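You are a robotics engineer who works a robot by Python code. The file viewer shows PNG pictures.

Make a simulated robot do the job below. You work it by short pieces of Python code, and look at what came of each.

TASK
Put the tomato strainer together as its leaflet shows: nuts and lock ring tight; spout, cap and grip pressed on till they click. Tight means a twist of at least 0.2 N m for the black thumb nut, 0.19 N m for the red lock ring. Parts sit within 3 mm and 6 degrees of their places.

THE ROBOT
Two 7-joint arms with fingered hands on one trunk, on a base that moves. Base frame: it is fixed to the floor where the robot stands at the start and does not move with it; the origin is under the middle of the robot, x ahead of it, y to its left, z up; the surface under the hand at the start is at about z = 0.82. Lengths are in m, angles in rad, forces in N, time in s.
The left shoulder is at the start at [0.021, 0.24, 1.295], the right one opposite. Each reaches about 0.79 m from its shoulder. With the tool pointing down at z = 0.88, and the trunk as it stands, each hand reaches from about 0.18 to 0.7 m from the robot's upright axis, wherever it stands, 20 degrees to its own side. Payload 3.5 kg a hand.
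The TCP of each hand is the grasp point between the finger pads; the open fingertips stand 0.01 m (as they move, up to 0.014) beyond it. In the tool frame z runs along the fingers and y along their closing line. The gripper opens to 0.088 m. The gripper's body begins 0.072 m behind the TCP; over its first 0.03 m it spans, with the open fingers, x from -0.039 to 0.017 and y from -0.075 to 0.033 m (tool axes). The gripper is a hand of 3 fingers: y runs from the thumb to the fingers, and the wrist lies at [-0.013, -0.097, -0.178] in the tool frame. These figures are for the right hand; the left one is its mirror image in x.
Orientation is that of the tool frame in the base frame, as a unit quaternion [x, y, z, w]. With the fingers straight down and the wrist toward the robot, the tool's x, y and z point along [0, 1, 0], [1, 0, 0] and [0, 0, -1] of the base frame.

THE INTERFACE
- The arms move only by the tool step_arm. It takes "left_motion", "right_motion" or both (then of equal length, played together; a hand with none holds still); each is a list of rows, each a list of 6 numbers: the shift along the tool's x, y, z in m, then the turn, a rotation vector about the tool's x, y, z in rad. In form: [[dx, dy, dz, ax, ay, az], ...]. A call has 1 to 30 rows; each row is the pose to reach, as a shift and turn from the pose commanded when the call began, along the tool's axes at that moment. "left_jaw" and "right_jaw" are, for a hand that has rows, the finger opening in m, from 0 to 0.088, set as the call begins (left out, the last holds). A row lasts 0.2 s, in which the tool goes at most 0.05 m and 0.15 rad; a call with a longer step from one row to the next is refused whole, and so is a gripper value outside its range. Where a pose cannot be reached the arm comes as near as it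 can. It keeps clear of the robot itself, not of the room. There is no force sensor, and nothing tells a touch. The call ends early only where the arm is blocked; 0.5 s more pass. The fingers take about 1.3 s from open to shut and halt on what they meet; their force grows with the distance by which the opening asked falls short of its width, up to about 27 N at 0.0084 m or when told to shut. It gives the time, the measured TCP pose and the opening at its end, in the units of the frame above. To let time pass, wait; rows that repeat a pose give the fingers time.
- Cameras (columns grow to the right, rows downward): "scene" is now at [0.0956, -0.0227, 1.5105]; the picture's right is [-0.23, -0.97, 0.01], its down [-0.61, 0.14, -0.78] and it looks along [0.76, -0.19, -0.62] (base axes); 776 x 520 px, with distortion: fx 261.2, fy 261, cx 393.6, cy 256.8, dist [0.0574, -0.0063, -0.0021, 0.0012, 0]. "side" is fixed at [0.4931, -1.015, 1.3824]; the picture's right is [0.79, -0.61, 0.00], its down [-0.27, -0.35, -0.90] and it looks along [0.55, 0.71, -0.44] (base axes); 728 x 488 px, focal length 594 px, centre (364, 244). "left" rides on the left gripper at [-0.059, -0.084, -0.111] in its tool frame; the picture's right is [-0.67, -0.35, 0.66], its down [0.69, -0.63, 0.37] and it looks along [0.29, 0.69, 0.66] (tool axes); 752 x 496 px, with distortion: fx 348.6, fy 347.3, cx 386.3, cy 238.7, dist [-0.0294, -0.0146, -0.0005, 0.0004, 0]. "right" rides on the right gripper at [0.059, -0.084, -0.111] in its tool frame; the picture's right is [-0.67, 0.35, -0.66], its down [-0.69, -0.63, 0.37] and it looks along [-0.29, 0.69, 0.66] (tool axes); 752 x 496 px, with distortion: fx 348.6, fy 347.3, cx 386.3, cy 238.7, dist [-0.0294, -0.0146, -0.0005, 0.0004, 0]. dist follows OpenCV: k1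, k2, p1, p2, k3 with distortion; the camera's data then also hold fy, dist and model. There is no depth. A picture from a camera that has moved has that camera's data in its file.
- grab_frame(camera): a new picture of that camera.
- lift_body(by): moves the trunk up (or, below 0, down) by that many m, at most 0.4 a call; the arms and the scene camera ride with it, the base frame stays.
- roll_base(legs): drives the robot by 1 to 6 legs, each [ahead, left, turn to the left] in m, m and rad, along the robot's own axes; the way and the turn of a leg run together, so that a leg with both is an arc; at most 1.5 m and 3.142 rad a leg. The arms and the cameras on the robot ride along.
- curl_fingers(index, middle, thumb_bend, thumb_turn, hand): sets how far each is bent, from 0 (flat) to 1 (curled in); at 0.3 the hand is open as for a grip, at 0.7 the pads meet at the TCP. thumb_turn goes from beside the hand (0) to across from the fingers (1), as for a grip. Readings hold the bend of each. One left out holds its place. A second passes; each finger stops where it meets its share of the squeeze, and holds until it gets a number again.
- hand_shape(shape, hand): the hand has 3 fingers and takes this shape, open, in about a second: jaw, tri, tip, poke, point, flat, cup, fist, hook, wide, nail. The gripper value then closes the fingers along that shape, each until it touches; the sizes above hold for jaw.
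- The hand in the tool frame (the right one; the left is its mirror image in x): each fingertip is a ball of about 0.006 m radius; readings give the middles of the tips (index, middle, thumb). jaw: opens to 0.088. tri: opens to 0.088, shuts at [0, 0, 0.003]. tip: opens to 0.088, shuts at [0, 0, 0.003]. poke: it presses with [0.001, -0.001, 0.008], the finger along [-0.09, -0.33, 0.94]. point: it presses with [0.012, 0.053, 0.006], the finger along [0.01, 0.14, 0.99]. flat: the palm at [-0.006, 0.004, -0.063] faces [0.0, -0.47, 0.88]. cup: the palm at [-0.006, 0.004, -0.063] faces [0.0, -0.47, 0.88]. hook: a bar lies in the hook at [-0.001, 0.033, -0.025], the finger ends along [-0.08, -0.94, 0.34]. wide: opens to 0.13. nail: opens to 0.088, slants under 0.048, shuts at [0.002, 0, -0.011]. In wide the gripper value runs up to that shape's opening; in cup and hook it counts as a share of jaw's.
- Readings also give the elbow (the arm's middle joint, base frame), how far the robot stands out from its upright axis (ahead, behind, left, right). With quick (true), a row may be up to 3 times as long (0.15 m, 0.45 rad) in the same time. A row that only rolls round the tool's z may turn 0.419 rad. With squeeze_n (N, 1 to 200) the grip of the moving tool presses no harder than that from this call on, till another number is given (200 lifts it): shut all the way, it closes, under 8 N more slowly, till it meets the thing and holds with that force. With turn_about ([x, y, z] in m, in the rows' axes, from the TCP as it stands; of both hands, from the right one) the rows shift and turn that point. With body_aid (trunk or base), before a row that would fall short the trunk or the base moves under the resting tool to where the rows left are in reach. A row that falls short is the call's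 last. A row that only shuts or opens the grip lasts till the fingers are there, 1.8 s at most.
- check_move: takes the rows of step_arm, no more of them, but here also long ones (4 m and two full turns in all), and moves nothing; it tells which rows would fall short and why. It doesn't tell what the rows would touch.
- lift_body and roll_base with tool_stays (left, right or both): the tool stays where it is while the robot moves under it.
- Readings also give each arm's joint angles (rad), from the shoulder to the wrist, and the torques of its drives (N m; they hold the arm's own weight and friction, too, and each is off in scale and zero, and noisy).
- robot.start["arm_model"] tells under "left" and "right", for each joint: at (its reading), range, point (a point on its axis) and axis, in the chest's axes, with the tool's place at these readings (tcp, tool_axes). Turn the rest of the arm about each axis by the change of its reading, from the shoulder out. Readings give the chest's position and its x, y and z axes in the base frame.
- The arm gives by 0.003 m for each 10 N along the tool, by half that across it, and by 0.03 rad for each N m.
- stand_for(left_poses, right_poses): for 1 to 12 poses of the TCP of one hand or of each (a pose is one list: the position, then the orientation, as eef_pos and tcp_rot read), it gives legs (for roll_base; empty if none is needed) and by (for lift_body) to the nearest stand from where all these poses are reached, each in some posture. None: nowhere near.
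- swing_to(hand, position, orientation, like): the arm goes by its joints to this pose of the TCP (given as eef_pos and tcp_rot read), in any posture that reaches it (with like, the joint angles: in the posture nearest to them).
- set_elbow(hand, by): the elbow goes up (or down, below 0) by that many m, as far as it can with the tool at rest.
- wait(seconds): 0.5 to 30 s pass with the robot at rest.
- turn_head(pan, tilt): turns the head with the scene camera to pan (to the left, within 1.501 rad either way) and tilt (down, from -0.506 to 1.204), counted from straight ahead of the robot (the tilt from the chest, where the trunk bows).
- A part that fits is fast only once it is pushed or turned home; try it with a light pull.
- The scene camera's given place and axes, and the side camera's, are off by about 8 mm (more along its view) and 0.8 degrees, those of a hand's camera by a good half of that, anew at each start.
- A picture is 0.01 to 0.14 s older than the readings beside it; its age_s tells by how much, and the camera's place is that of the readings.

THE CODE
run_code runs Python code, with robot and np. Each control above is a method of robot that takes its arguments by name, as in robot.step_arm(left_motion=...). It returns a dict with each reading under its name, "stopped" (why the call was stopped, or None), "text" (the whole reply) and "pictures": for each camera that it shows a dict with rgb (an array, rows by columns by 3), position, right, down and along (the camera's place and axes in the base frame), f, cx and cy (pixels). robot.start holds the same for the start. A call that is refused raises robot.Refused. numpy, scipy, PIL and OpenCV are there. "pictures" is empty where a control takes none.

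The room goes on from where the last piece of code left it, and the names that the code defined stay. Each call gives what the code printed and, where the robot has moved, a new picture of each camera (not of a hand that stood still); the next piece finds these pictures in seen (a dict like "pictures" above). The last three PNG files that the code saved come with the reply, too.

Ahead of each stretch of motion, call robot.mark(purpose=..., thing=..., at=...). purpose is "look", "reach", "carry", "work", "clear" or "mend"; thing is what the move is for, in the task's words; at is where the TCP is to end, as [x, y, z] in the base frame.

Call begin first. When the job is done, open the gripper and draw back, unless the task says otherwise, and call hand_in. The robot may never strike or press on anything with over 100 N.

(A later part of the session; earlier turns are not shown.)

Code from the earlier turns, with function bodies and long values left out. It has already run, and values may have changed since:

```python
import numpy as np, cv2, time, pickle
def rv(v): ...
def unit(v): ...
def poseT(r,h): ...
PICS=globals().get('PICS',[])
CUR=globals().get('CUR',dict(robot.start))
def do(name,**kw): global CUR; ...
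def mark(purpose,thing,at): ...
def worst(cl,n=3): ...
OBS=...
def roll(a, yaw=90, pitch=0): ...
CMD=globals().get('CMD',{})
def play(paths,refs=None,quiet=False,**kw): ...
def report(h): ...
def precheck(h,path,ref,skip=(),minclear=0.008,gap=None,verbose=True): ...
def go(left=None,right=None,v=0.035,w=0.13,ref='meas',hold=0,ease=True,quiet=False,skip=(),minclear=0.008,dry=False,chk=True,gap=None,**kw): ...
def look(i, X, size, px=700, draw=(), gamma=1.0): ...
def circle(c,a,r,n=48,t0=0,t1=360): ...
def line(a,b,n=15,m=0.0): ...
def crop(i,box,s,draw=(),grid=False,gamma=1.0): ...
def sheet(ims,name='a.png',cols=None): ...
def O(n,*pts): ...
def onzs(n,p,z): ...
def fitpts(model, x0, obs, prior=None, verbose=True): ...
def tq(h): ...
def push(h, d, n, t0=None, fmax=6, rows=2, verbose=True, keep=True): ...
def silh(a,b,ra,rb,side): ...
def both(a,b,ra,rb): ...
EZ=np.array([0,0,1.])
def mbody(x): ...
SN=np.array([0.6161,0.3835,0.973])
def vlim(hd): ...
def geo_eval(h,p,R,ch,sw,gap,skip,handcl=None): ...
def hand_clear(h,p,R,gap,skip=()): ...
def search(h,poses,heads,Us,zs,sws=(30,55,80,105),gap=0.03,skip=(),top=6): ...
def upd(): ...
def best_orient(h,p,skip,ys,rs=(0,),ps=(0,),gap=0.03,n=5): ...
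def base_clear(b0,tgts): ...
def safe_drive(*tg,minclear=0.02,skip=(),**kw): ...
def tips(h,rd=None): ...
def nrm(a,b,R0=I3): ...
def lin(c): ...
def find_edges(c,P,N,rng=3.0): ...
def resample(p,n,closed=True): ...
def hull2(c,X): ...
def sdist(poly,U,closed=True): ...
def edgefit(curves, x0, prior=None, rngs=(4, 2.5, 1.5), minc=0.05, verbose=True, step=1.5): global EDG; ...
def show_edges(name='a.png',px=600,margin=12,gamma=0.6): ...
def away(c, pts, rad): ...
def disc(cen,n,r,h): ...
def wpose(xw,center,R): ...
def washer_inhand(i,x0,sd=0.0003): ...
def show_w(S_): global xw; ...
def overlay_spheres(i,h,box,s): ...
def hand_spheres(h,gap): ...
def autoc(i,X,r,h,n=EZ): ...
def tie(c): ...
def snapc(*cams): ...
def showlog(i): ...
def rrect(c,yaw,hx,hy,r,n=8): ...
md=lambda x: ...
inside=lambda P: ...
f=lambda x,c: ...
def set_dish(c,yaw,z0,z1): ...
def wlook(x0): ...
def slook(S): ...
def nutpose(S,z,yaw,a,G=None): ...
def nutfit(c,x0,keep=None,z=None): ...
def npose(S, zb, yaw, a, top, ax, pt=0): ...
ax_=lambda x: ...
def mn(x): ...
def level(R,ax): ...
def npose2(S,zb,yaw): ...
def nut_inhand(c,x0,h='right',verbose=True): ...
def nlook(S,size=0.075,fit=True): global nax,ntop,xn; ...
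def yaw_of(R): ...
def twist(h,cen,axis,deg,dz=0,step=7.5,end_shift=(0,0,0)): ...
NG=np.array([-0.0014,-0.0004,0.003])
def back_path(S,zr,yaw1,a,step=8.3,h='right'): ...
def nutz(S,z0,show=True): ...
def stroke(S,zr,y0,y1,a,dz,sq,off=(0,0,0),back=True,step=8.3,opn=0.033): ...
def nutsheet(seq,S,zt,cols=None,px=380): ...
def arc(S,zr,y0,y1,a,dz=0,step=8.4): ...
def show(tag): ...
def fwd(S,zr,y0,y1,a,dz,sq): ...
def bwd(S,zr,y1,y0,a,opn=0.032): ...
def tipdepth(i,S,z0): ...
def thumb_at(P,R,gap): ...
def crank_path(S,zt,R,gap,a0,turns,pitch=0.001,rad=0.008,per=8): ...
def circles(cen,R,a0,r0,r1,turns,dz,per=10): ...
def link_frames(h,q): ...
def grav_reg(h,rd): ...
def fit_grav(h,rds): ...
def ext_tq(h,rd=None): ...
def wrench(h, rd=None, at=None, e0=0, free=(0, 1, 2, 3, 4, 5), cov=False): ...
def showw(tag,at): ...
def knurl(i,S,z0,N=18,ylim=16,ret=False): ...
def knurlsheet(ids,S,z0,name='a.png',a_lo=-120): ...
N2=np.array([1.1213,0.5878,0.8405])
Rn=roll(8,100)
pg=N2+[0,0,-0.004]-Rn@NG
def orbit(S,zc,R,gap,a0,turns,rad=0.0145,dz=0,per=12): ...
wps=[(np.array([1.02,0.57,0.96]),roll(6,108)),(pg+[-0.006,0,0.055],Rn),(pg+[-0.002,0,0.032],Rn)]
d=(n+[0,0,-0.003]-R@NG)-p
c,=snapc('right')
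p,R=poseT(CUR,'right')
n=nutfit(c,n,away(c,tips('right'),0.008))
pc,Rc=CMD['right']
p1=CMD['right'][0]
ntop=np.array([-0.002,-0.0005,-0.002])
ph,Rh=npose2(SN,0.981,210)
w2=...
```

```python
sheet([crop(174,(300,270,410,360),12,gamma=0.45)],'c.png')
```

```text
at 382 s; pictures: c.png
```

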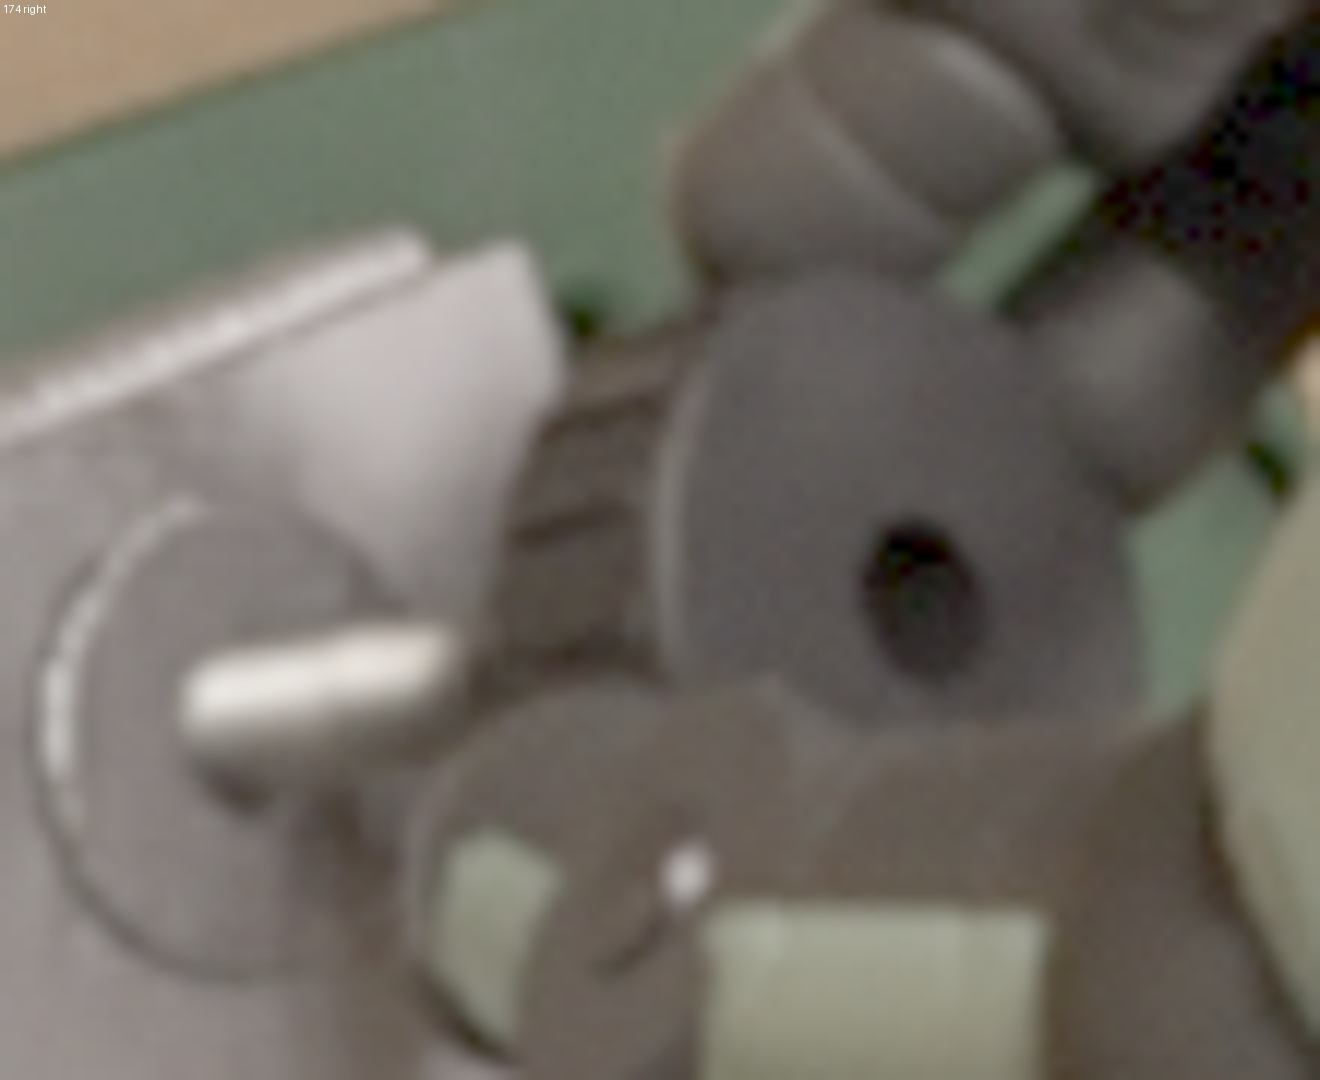

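```python
c=PICS[174]; t,T=poseT(c['rd'],'right')
def mn(x):
    top=t+T@x[:3]; a=-T@unit([x[3],x[4],1]); cl=lambda P:np.r_[P,P[:1]]
    return {'top':cl(circle(top,a,0.0126,64)),'bot':cl(circle(top-a*0.008,a,0.0131,64)),'hole':top}
obs=[('top',o) for o in O('c',(672,560),(678,450),(712,350),(770,290),(850,272),(940,292),(1132,540),(1146,640),(1145,695),(682,660))]+[('bot',o) for o in O('c',(487,620),(500,510),(535,425),(570,365))]+[('hole',O('c',(923,600))[0])]
xn=fitpts(mn,np.r_[-0.003,-0.002,0.0,0.14,0],obs,prior=[.005,.005,.003,.2,.2])
M=mn(xn); ntop=xn[:3].copy(); nax=unit([xn[3],xn[4],1]); B_=t+T@(ntop+0.0142*nax)
S_=onzs('c',(235,718),0.9572); print(S_,SN,B_,B_-S_,T@nax)
sheet([crop(174,(300,270,410,370),9,draw=[M['top'],M['bot'],line(S_,S_+[0,0,0.03],30),B_[None]],gamma=0.45)],'b.png')
```

```text
fit [-0.003  -0.0047 -0.0048  0.0898 -0.0916] sd [ 0.53  0.86  1.11 13.79 19.45] res [-0.4 -0.2  0.1 -0.  -0.6 -0.3  0.6  0.1 -0.3  0.   0.8  0.4 -0.2  0.2 -0.2  0.5]
[0.6147 0.3834 0.9572] [0.6161 0.3835 0.973 ] [0.6169 0.3842 0.9839] [0.0022 0.0008 0.0267] [ 0.0542  0.0918 -0.9943]
at 382 s; pictures: b.png
```

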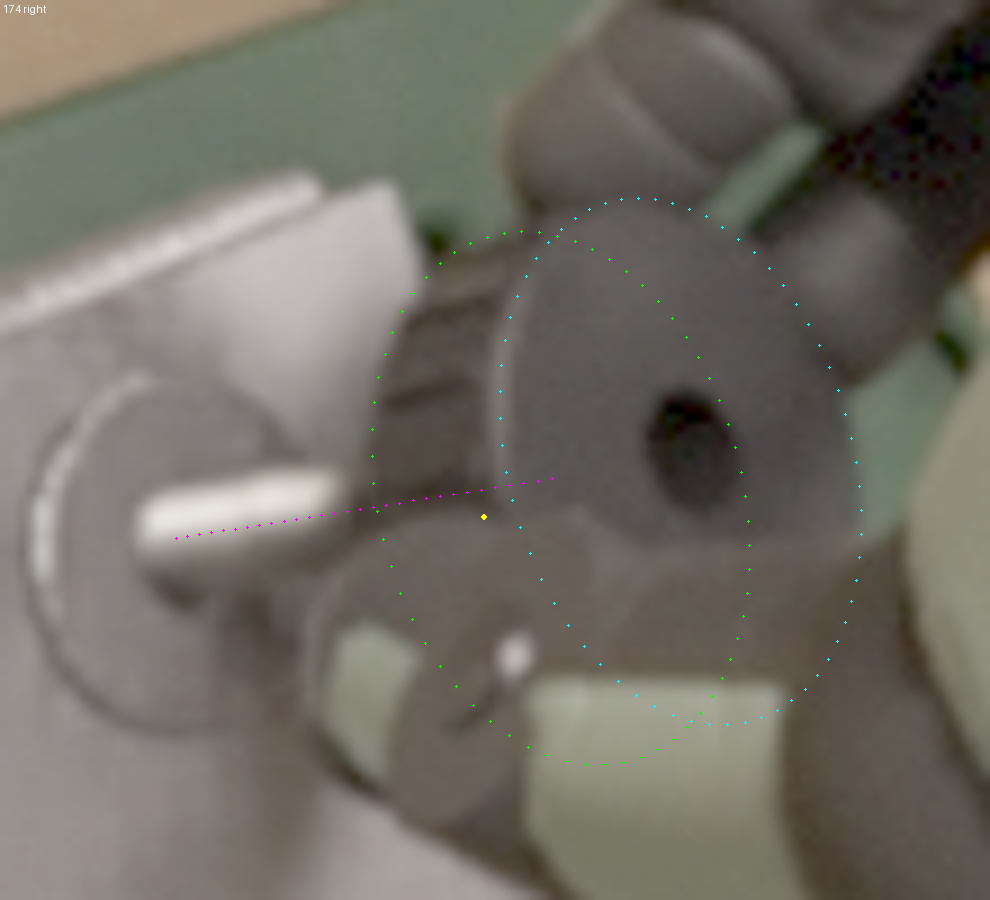

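```python
def mn2(x):
    top=t+T@x[:3]; a=-T@unit([x[3],x[4],1]); cl=lambda P:np.r_[P,P[:1]]; u=unit(np.cross(a,np.cross(c['position']-top,a))); v=np.cross(a,u)
    M={'top':cl(circle(top,a,x[5],64)),'bot':cl(circle(top-a*x[6],a,0.0131,64)),'hole':top}
    for k in range(3):
        e=top+0.0128*(u*np.cos(x[7]*100+k*0.349)+v*np.sin(x[7]*100+k*0.349)); M['k%d'%k]=line(e+a*0.003,e-a*0.011,6)
    return M
obs=[('top',o) for o in O('c',(672,560),(678,450),(712,350),(940,292),(1132,540),(1146,640),(1145,695),(682,660))]+[('bot',o) for o in O('c',(487,620),(500,510),(535,425),(570,365))]+[('hole',O('c',(923,600))[0])]*2
obs+=[('k0',o) for o in O('c',(548,428),(650,398))]+[('k1',o) for o in O('c',(518,539),(622,511))]+[('k2',o) for o in O('c',(510,668),(615,650))]
x=fitpts(mn2,np.r_[-0.0048,-0.0022,-0.0018,0.14,0,0.0126,0.008,-0.0075],obs,prior=[.001,.001,.001,.2,.2,0.0003,0.0004,0.003])
M=mn2(x); xn=x[:5].copy(); ntop=xn[:3].copy(); nax=unit([xn[3],xn[4],1]); B_=t+T@(ntop+0.0142*nax)
S_=onzs('c',(240,712),0.9572); print(S_,SN,B_,B_-S_,T@nax)
sheet([crop(174,(300,270,410,370),9,draw=[M['top'],M['bot'],line(S_,S_+[0,0,0.03],30),B_[None],np.vstack([M['k0'],M['k1'],M['k2']])],gamma=0.45)],'b.png')
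```

```text
fit [-0.0043 -0.0027 -0.0023  0.0858 -0.0459  0.0125  0.0086 -0.008 ] sd [ 0.38  0.51  0.69 16.94 22.02  0.21  0.24  0.27] res [-0.3  0.   0.6 -0.6  0.3  0.  -0.1 -0.   0.5  0.1 -0.3  0.1 -0.2 -0.  -0.2 -0.   0.4  0.2  0.2 -0.   0.1 -0.8]
[0.6144 0.3833 0.9572] [0.6161 0.3835 0.973 ] [0.6138 0.3844 0.9816] [-0.0005  0.0011  0.0244] [ 0.013   0.0729 -0.9973]
at 382 s; pictures: b.png
```

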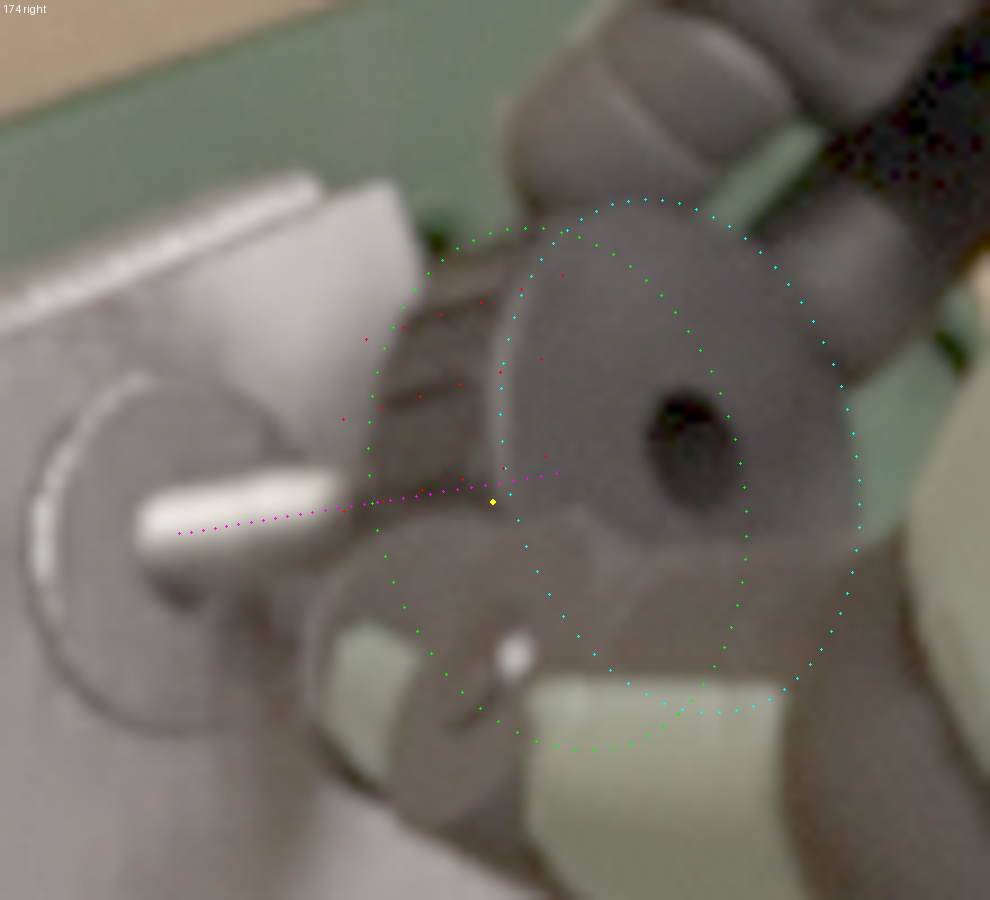

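```python
pc,Rc=CMD['right']; Bc=pc+Rc@(ntop+0.0142*nax)
R1=rv(np.array([-0.055,0.01,0]))@Rc; print(R1@nax,Rc@nax)
p1=Bc+[0.0012,-0.0011,-0.0062]-R1@(ntop+0.0142*nax)
print(worst(hand_clear('right',p1-[0,0,0.014],R1,0.02,('postP',))))
go(right=[(p1,R1)],ref='cmd',v=0.004,w=0.04,chk=False)
c,=snapc('right'); t,T=poseT(CUR,'right'); B_=t+T@(ntop+0.0142*nax); M=mn2(x); print(B_-SN,CUR['right_fingertips'])
sheet([crop(c['id'],(300,270,410,370),9,draw=[M['top'],line(SN-[0,0,0.0158],SN+[0,0,0.012],30),B_[None],circle(SN-[0,0,0.0158],EZ,0.0028)],gamma=0.45)],'b.png')
```

```text
[ 0.0029  0.0141 -0.9999] [ 0.0129  0.0691 -0.9975]
hNeck/palm 18 hTube/thumb 21 hCollar/finger 34
right t 382.5 [0.6155 0.3794 0.987 ] dp [-2.3 -1.9 -0. ] dr [ 7. -5. -2.] gap 0.0168 elb [0.959 0.344 1.046] q [-0.17  0.8   0.66  1.9   1.83 -1.79 -0.15] chz 1.242
pics [('right', 175)]
[ 0.0002 -0.0004  0.0023] [[0.0046, 0.0114, 0.0043], [-0.0098, 0.0144, 0.0027], [-0.0011, -0.0164, 0.0026]]
at 382 s; pictures: scene, right, side, b.png
```

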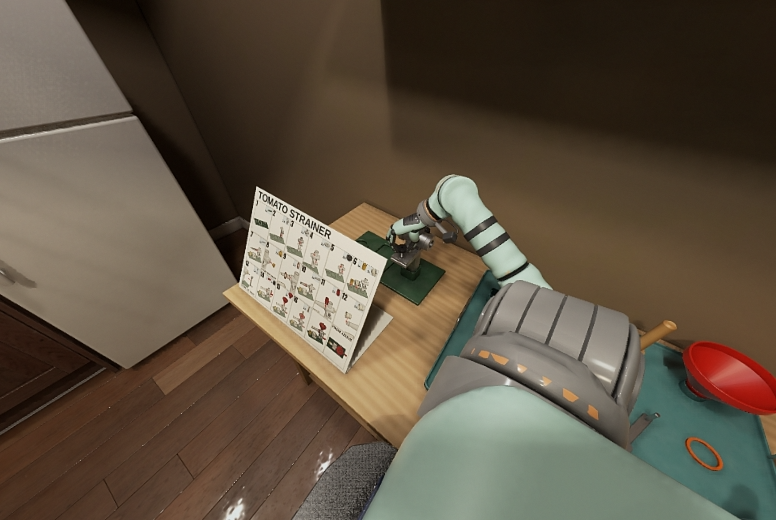

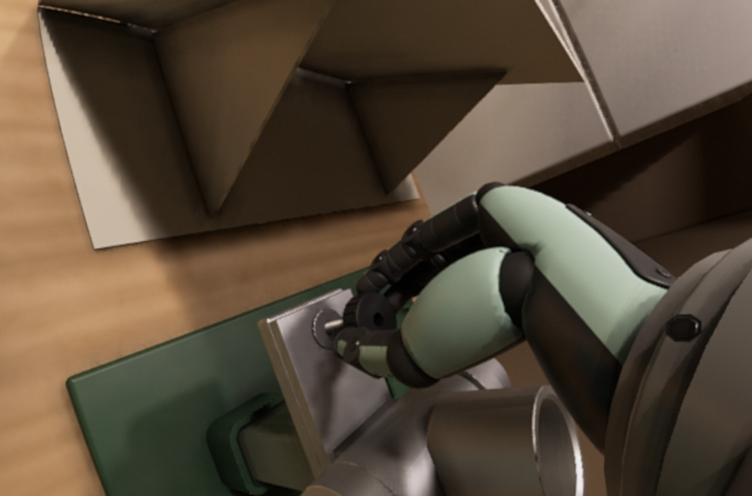

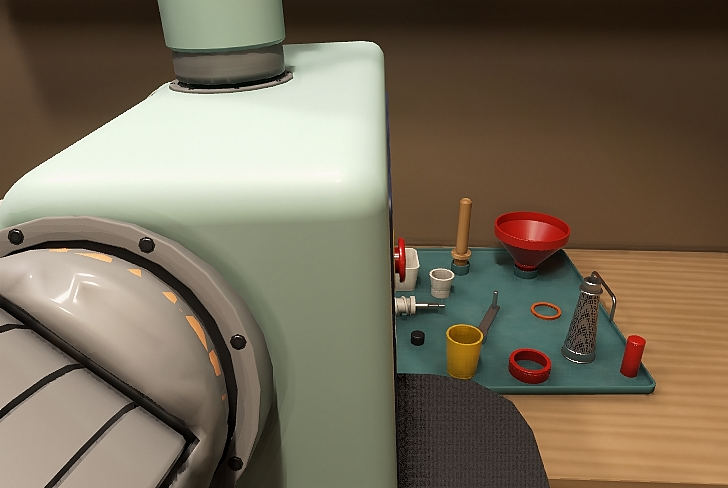

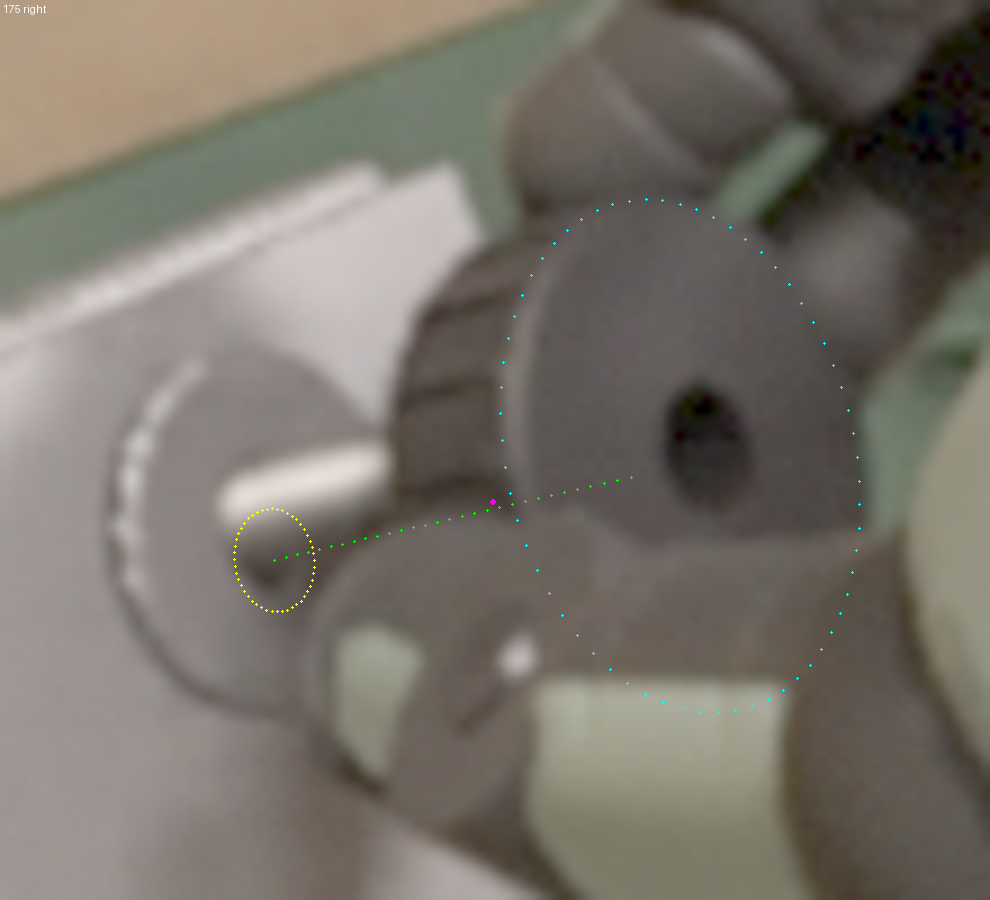

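```python
d=onzs('b',(499,470),0.975)-onzs('b',(505,497),0.975); print(d)
pc,Rc=CMD['right']
go(right=[(pc+d+[0,0,-0.0008],Rc)],ref='cmd',v=0.004,chk=False)
t0=tq('right')
ok=push('right',[0,0,-0.008],4,t0,fmax=2.8,rows=1,keep=False)
c,=snapc('right'); t,T=poseT(CUR,'right'); B_=t+T@(ntop+0.0142*nax); M=mn2(x); print(B_-SN,CUR['right_fingertips'])
sheet([crop(c['id'],(300,270,410,370),9,draw=[M['top'],line(SN-[0,0,0.0158],SN+[0,0,0.012],30),B_[None],circle(SN-[0,0,0.0158],EZ,0.0028)],gamma=0.45)],'b.png')
```

```text
[-0.0003 -0.0014  0.    ]
right t 383.1 [0.6155 0.3797 0.9858] dp [-2.  -0.2 -0.4] dr [ 7. -3. -2.] gap 0.0178 elb [0.955 0.344 1.047] q [-0.17  0.8   0.66  1.9   1.83 -1.78 -0.15] chz 1.242
0 moved [-0.6 -0.2 -0.6] F [ 0.3 -0.  -3.2] gap 0.0179
pics [('right', 176)]
[-0.0002  0.0008 -0.0002] [[0.0054, 0.0108, 0.0035], [-0.0087, 0.0141, 0.0035], [-0.0011, -0.0164, 0.0026]]
at 384 s; pictures: scene, side, b.png
```

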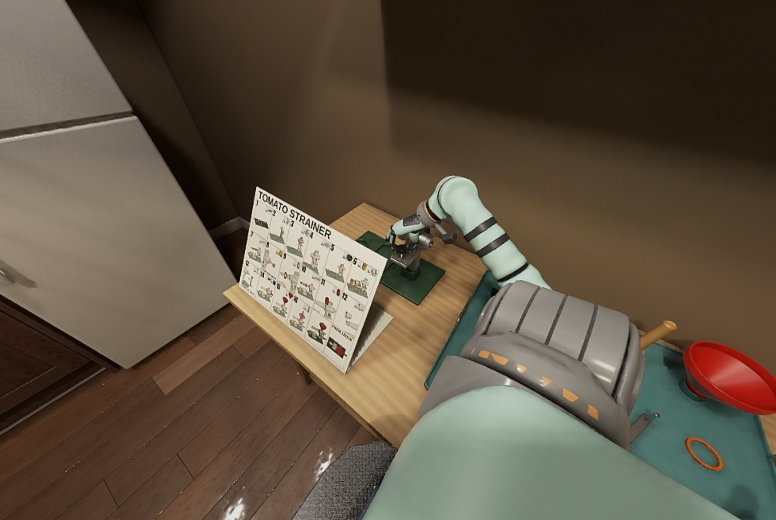

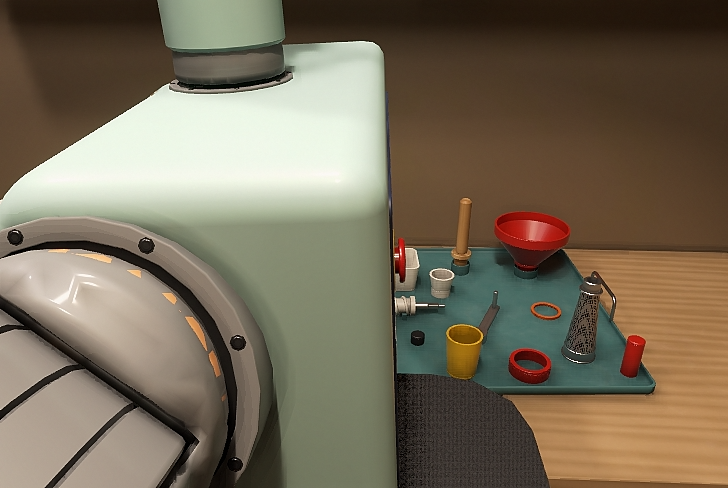

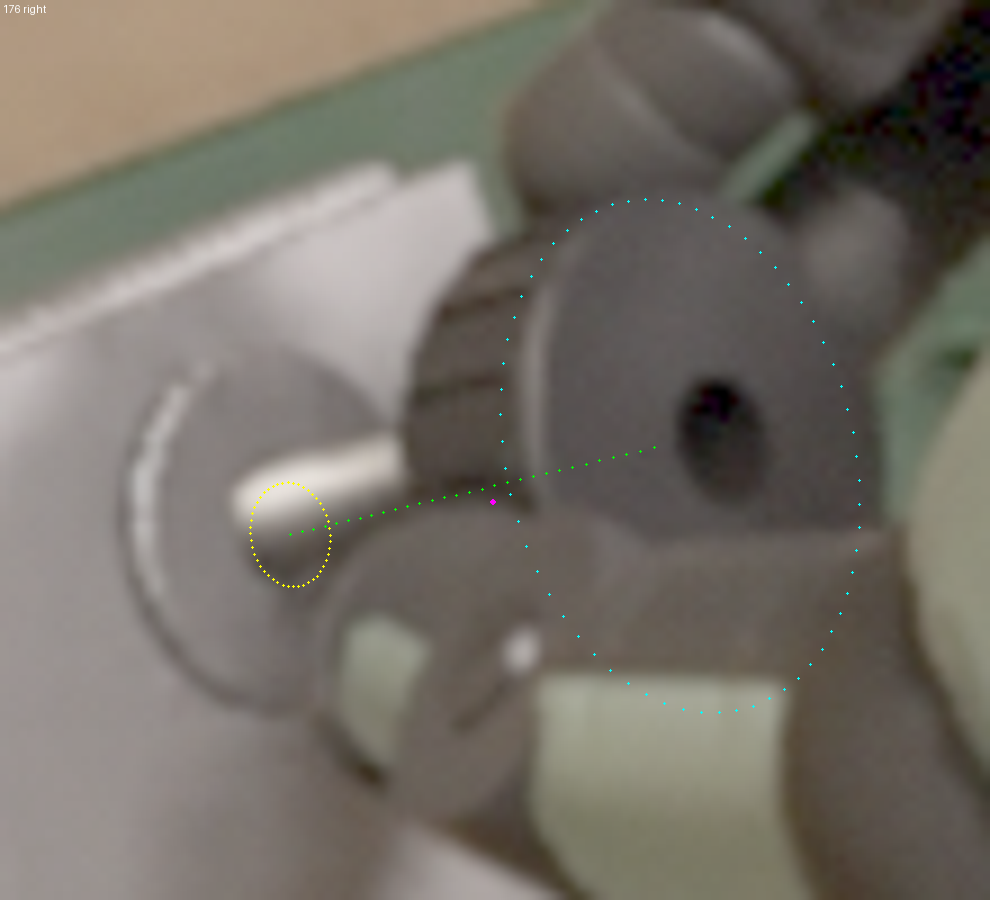

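```python
pc,Rc=CMD['right']
play({'right':[(pc+[0,0,0.003],Rc),(pc+[-0.0002,-0.0012,0.003],Rc)]})
c,=snapc('right'); t,T=poseT(CUR,'right'); B_=t+T@(ntop+0.0142*nax); M=mn2(x); print(B_-SN,CUR['right_fingertips'])
sheet([crop(c['id'],(300,270,410,370),9,draw=[M['top'],line(SN-[0,0,0.0158],SN+[0,0,0.012],30),B_[None],circle(SN-[0,0,0.0158],EZ,0.0028)],gamma=0.45)],'b.png')
```

```text
right t 384.0 [0.6153 0.3803 0.9854] dp [-2.1  1.6 -1.8] dr [ 5. -3. -2.] gap 0.0177 elb [0.957 0.345 1.047] q [-0.17  0.8   0.66  1.9   1.83 -1.78 -0.15] chz 1.242
pics [('right', 177)]
[0.     0.001  0.0022] [[0.0054, 0.0108, 0.0035], [-0.0087, 0.0141, 0.0035], [-0.0011, -0.0164, 0.0026]]
at 384 s; pictures: scene, side, b.png
```

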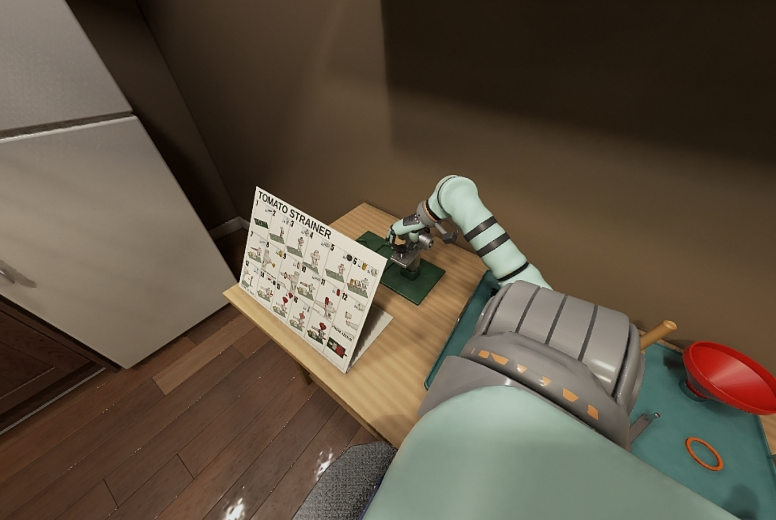

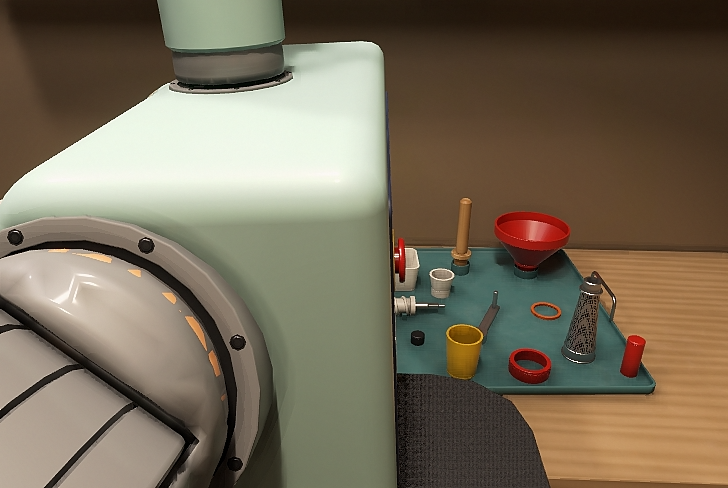

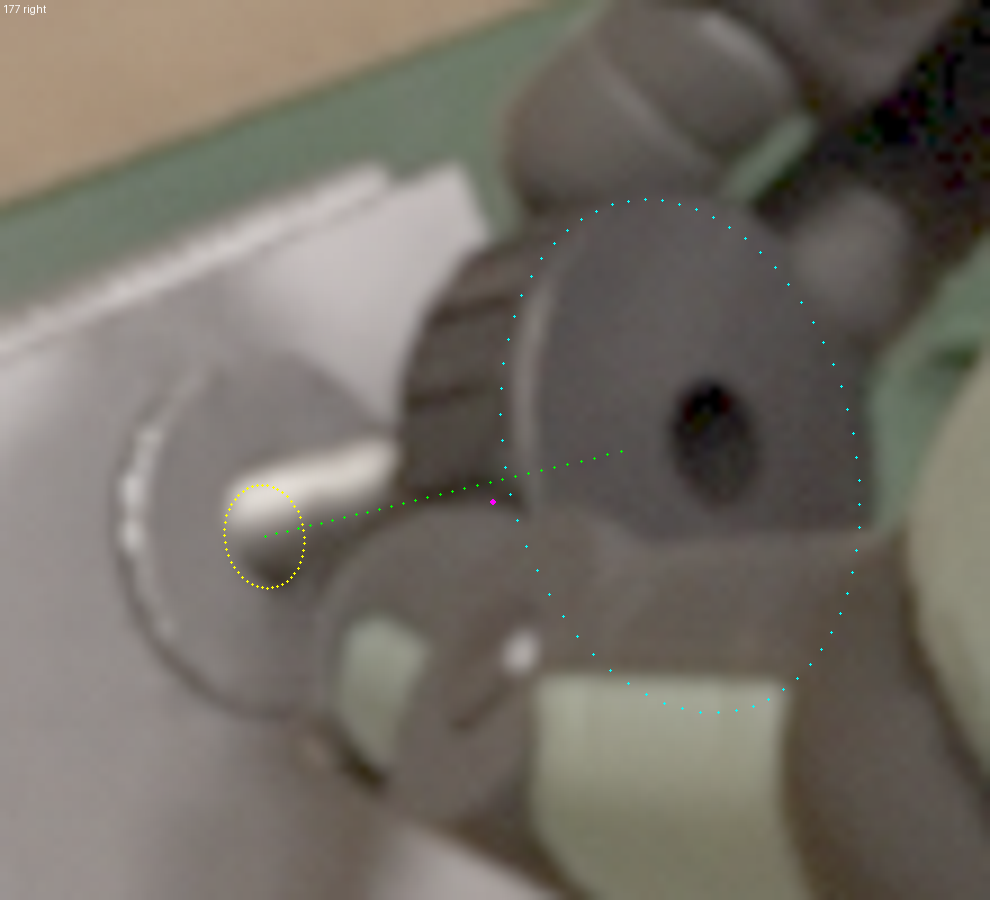

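```python
print(np.round(wrench('right',None,SN,free=(0,1,2)),1))
pc,Rc=CMD['right']
play({'right':[(pc+[0,0,0.0025],Rc)]})
print(np.round(wrench('right',None,SN,free=(0,1,2)),1))
c,=snapc('right'); t,T=poseT(CUR,'right'); B_=t+T@(ntop+0.0142*nax); M=mn2(x); print(B_-SN,CUR['right_fingertips'])
sheet([crop(c['id'],(300,270,410,370),9,draw=[M['top'],line(SN-[0,0,0.0158],SN+[0,0,0.012],30),B_[None],circle(SN-[0,0,0.0158],EZ,0.0028)],gamma=0.45)],'b.png')
cs,=snapc('scene'); sheet([look(cs,SN,0.16,800,gamma=0.6)],'a.png')
```

```text
[ 0.5 -0.2 -3.7  0.   0.   0. ]
right t 384.7 [0.6154 0.3801 0.9881] dp [-2.   1.3 -1.6] dr [ 7. -5. -2.] gap 0.0185 elb [0.956 0.347 1.049] q [-0.18  0.8   0.66  1.91  1.83 -1.78 -0.14] chz 1.242
[-0.2 -0.2 -0.1  0.  -0.  -0. ]
pics [('right', 178)]
[0.0003 0.0007 0.0015] [[0.0053, 0.0113, 0.003], [-0.0087, 0.0141, 0.0035], [0.0007, -0.0179, 0.0026]]
pics [('scene', 179)]
at 385 s; pictures: scene, side, b.png, a.png
```

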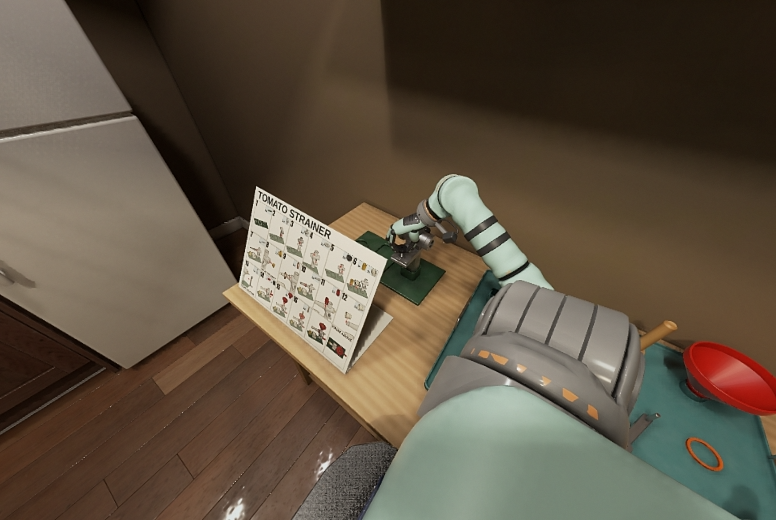

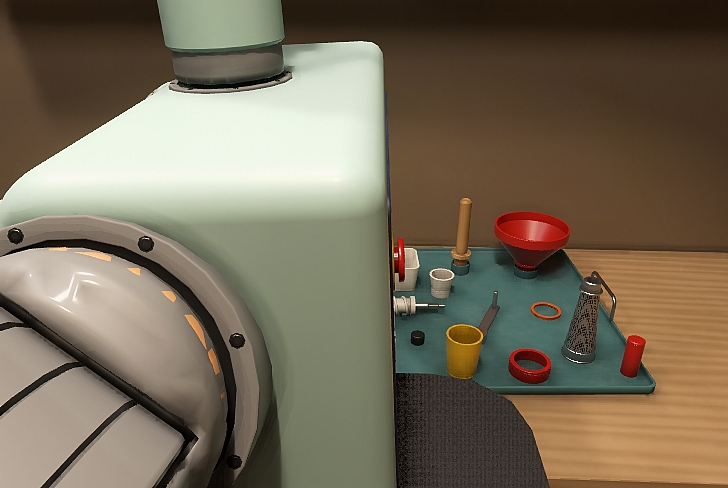

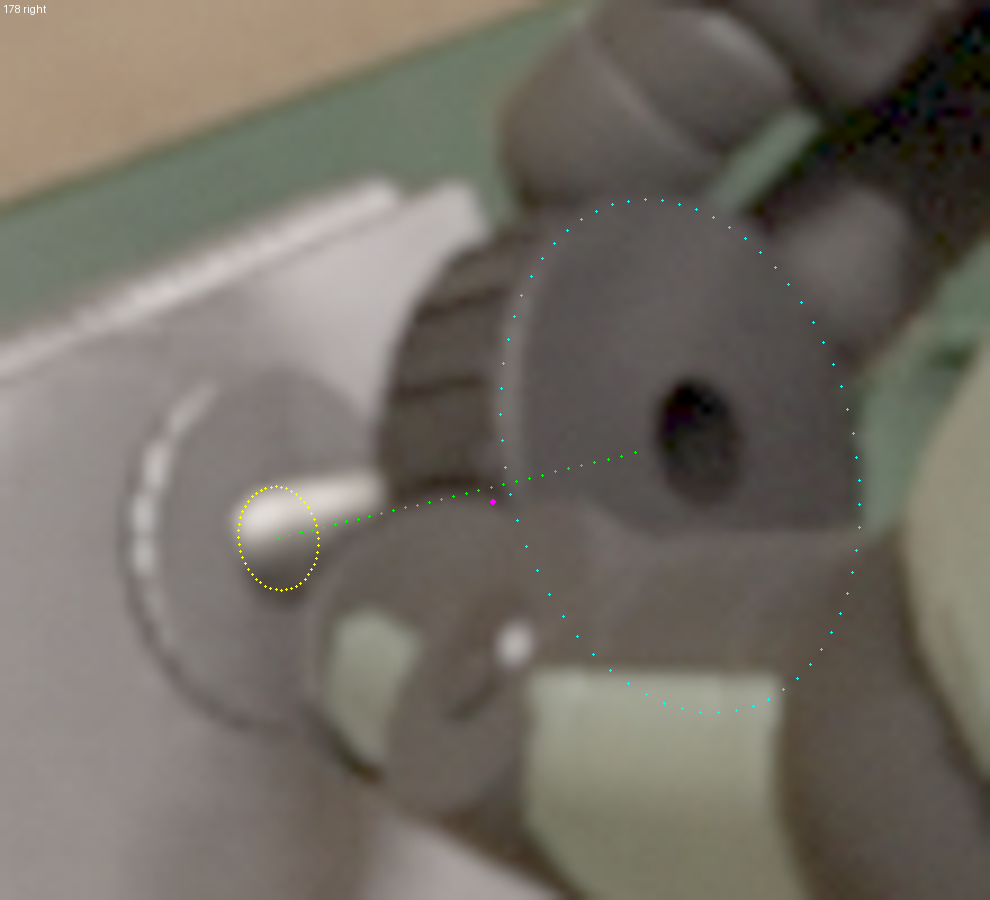

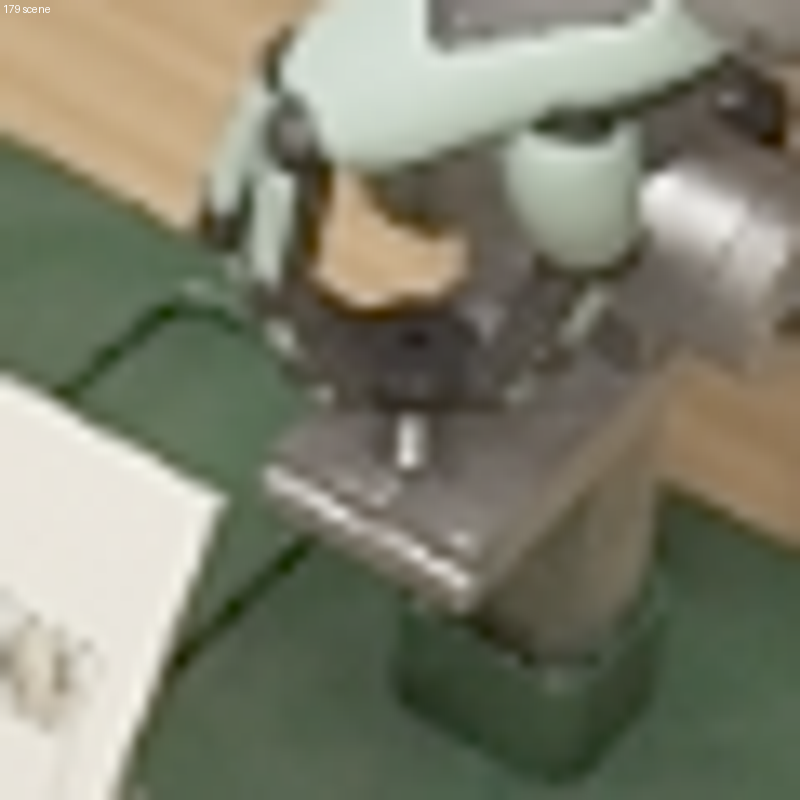

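```python
pc,Rc=CMD['right']
play({'right':[(pc+[0.0011,0,0.0003],Rc)]},quiet=True)
def pushw(h,d,n,at,fmax=3,rows=1,w0=0,free=(0,1,2),verbose=True):
    d=np.array(d,float); u=unit(d); m0=poseT(CUR,h)[0]
    for k in range(n):
        p,T=CMD[h]; r=play({h:[(p+d/n*(j+1)/rows,T) for j in range(rows)]},quiet=True)
        f=wrench(h,None,at,free=free)[:3]-w0
        if verbose: print(k,'moved',np.round((poseT(CUR,h)[0]-m0)*1e3,1),'F',np.round(f,1),'gap',CUR[h+'_finger_gap'])
        if f@u>fmax or np.linalg.norm(f)>fmax+8 or r['stopped']: return False
    return True
ok=pushw('right',[0,0,-0.010],5,SN,fmax=3.2)
c,=snapc('right'); t,T=poseT(CUR,'right'); B_=t+T@(ntop+0.0142*nax); M=mn2(x); print(B_-SN,CUR['right_fingertips'])
sheet([crop(c['id'],(300,270,410,370),9,draw=[M['top'],line(SN-[0,0,0.0158],SN+[0,0,0.012],30),B_[None],circle(SN-[0,0,0.0158],EZ,0.0028)],gamma=0.45)],'b.png')
```

```text
0 moved [-0.7 -0.1 -2.4] F [-1.3  0.2 -0.6] gap 0.018
1 moved [-0.8  1.  -4.6] F [-0.1  0.2 -0.4] gap 0.018
2 moved [ 0.1  1.5 -6.5] F [-0.2 -0.1  0.2] gap 0.018
3 moved [-0.7  0.7 -9.3] F [-0.1 -0.  -0. ] gap 0.0183
4 moved [ -0.8   1.9 -10.8] F [-0.5  0.4  0.6] gap 0.0183
pics [('right', 180)]
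[ 0.0019  0.0004 -0.0087] [[0.0053, 0.0113, 0.003], [-0.0087, 0.0141, 0.0035], [-0.0001, -0.017, 0.0027]]
at 388 s; pictures: scene, right, side, b.png
```

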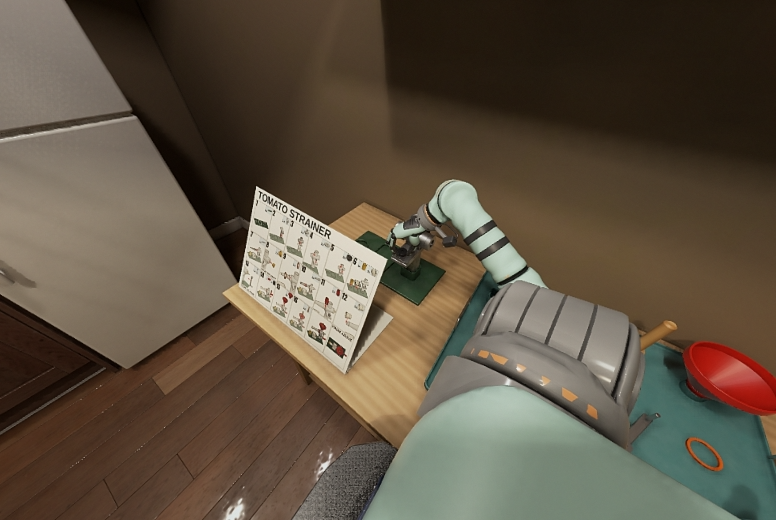

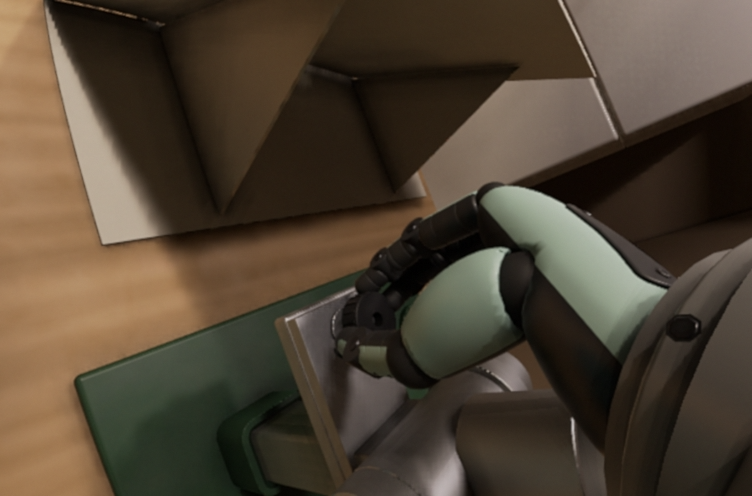

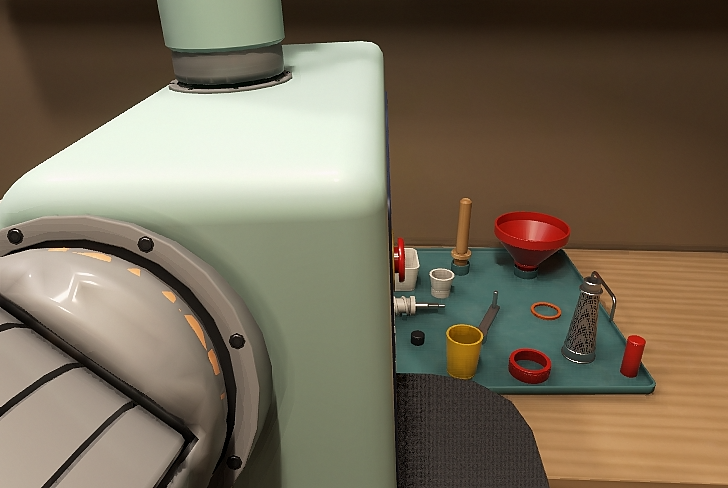

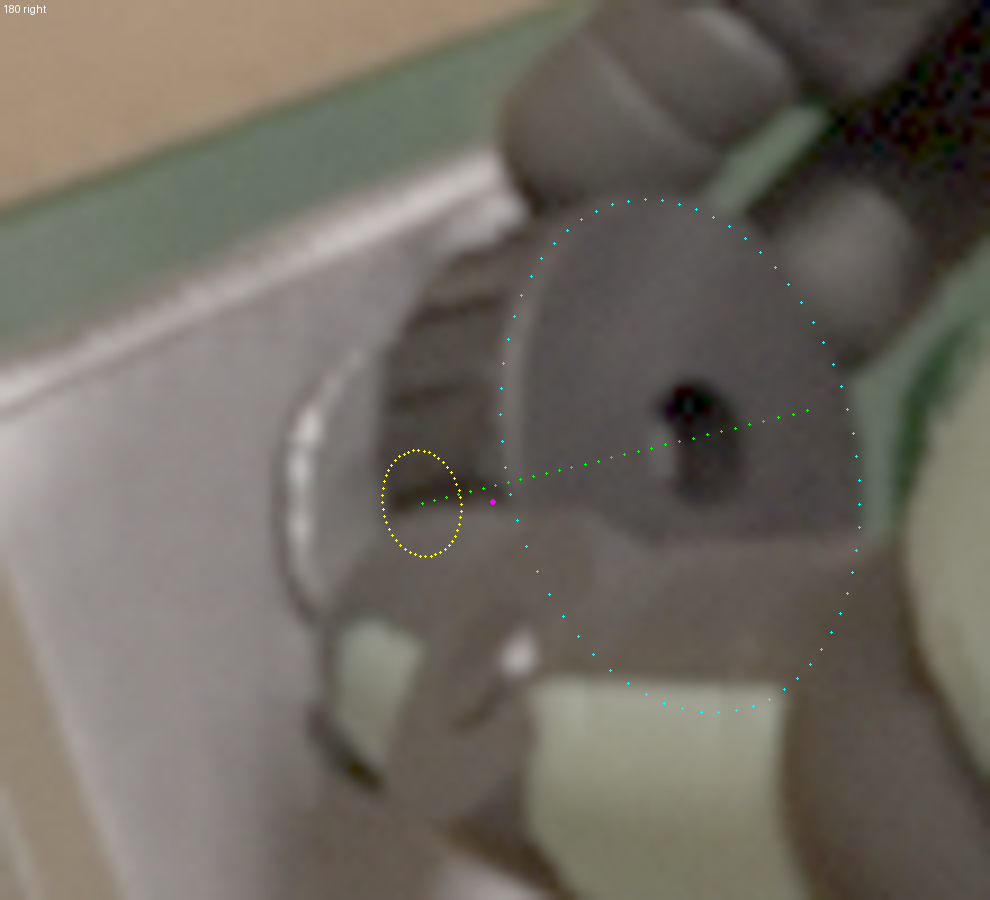

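```python
pushw('right',[0,0,-0.0045],3,SN,fmax=2.5)
pc,Rc=CMD['right']; cen=pc+Rc@(ntop+0.004*nax); print(cen,yaw_of(Rc))
mark('work','black thumb nut',pc)
path=twist('right',cen,EZ,-55,dz=-0.0004)
precheck('right',path,CMD['right'],skip=('postP',),minclear=0.003)
play({'right':path}); w=showw('fwd',np.r_[SN[:2],0.972])
c,=snapc('right'); sheet([look(c,np.r_[SN[:2],0.974],0.06,800,gamma=0.45,draw=[circle(SN,EZ,0.0028)])],'b.png')
```

```text
0 moved [-1.1  1.6  1.1] F [-0.9  1.2 -1.3] gap 0.018
1 moved [-1.3  0.2  0. ] F [-0.2  0.5 -2.9] gap 0.0181
[0.6189 0.3837 0.9757] 209.95582012910847
right n 9 err 0.0000 margin j4 0.33 | q [-0.15  0.63  0.53  2.18  1.08 -1.88  0.89] elb [0.954 0.307 1.008] | leaflet/cam 1 hCollar/finger 13 hTube/finger 15 hNeck/finger 18
Traceback (most recent call last):
  File "code161", line 6, in <module>
    precheck('right',path,CMD['right'],skip=('postP',),minclear=0.003)
    ~~~~~~~~^^^^^^^^^^^^^^^^^^^^^^^^^^^^^^^^^^^^^^^^^^^^^^^^^^^^^^^^^^
Unsafe: right leaflet/cam 1 hCollar/finger 13 hTube/finger 15
at 389 s; pictures: scene, side
```

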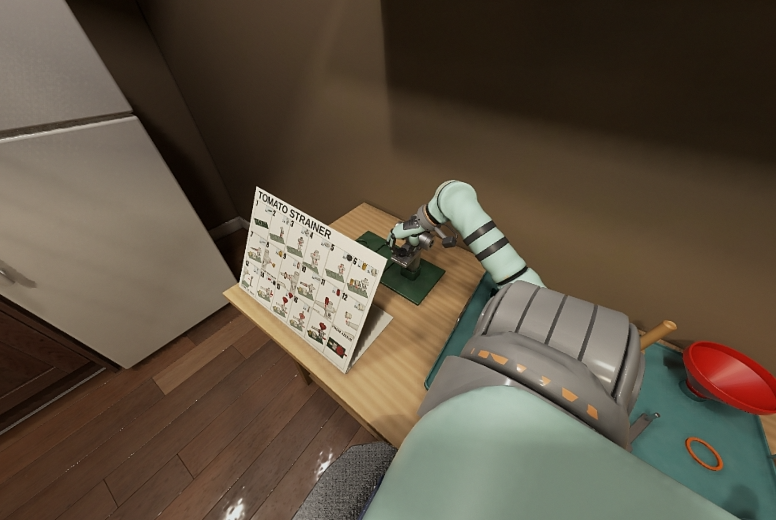

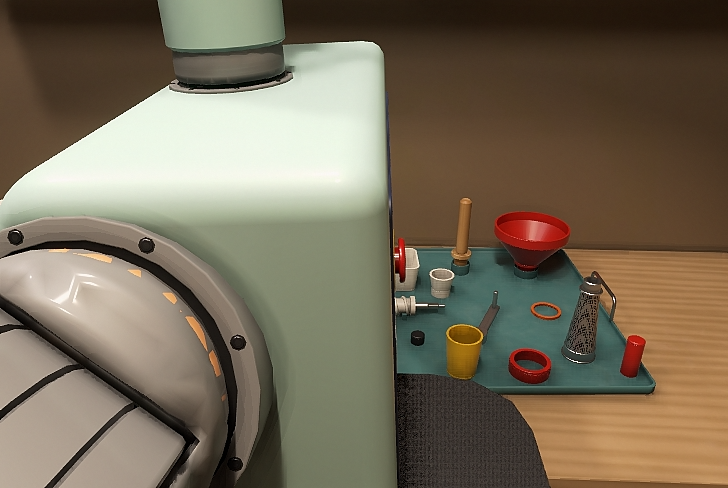

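```python
path=twist('right',cen,EZ,-45,dz=-0.0004)
precheck('right',path,CMD['right'],skip=('postP',),minclear=0.005)
play({'right':path}); w=showw('fwd',np.r_[SN[:2],0.972])
SNo=SN+[0.002,0,0]
path=[CMD['right']]+back_path(SNo,0.9745,226,7,step=7.8)
precheck('right',path,CMD['right'],skip=('postP',),minclear=0.004,gap=0.033)
play({'right':path},right_jaw=0.033)
x_=nutz(SN,0.977); print(tipdepth(len(PICS)-1,SN,0.977))
```

```text
right n 7 err 0.0000 margin j4 0.36 | q [-0.18  0.65  0.57  2.16  1.19 -1.78  0.67] elb [0.963 0.312 1.014] | leaflet/cam 17 hCollar/finger 17 hTube/finger 19 hNeck/finger 23
right t 390.9 [0.6141 0.379  0.9765] dp [-1.  -1.4 -0.1] dr [4. 0. 3.] gap 0.0163 elb [0.96  0.309 1.013] q [-0.17  0.64  0.58  2.16  1.18 -1.8   0.66] chz 1.242
fwd t 390.9 yaw 165 gap 0.0163 tips [[0.005, 0.0116, 0.0026], [-0.0087, 0.0141, 0.0035], [0.0011, -0.0171, 0.0019]] F [ 2.8  1.8 -3.5] Tz -0.04 j7 -0.04
right n 10 err 0.0000 margin j4 0.36 | q [-0.15  0.87  0.6   1.78  2.   -1.85 -0.42] elb [0.949 0.356 1.06 ] | hTube/thumb 13 hCollar/finger 15 hNeck/thumb 15 leaflet/cam 17
right t 394.1 [0.6189 0.3825 0.9745] dp [-0.2  0.5 -2.8] dr [ 4.  1. -5.] gap 0.0323 elb [0.947 0.357 1.06 ] q [-0.16  0.87  0.61  1.8   1.99 -1.84 -0.41] chz 1.243
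pics [('right', 181)]
edgefit [0.6181 0.3828 0.9778] sd [0.26 0.06 0.25] n [81, 20] med [0.29, 0.36]
rim in tool [-0.0015 -0.0004  0.0008]
(-1.95794653756416, np.float64(7.796875))
at 394 s; pictures: scene, right, side, a.png
```

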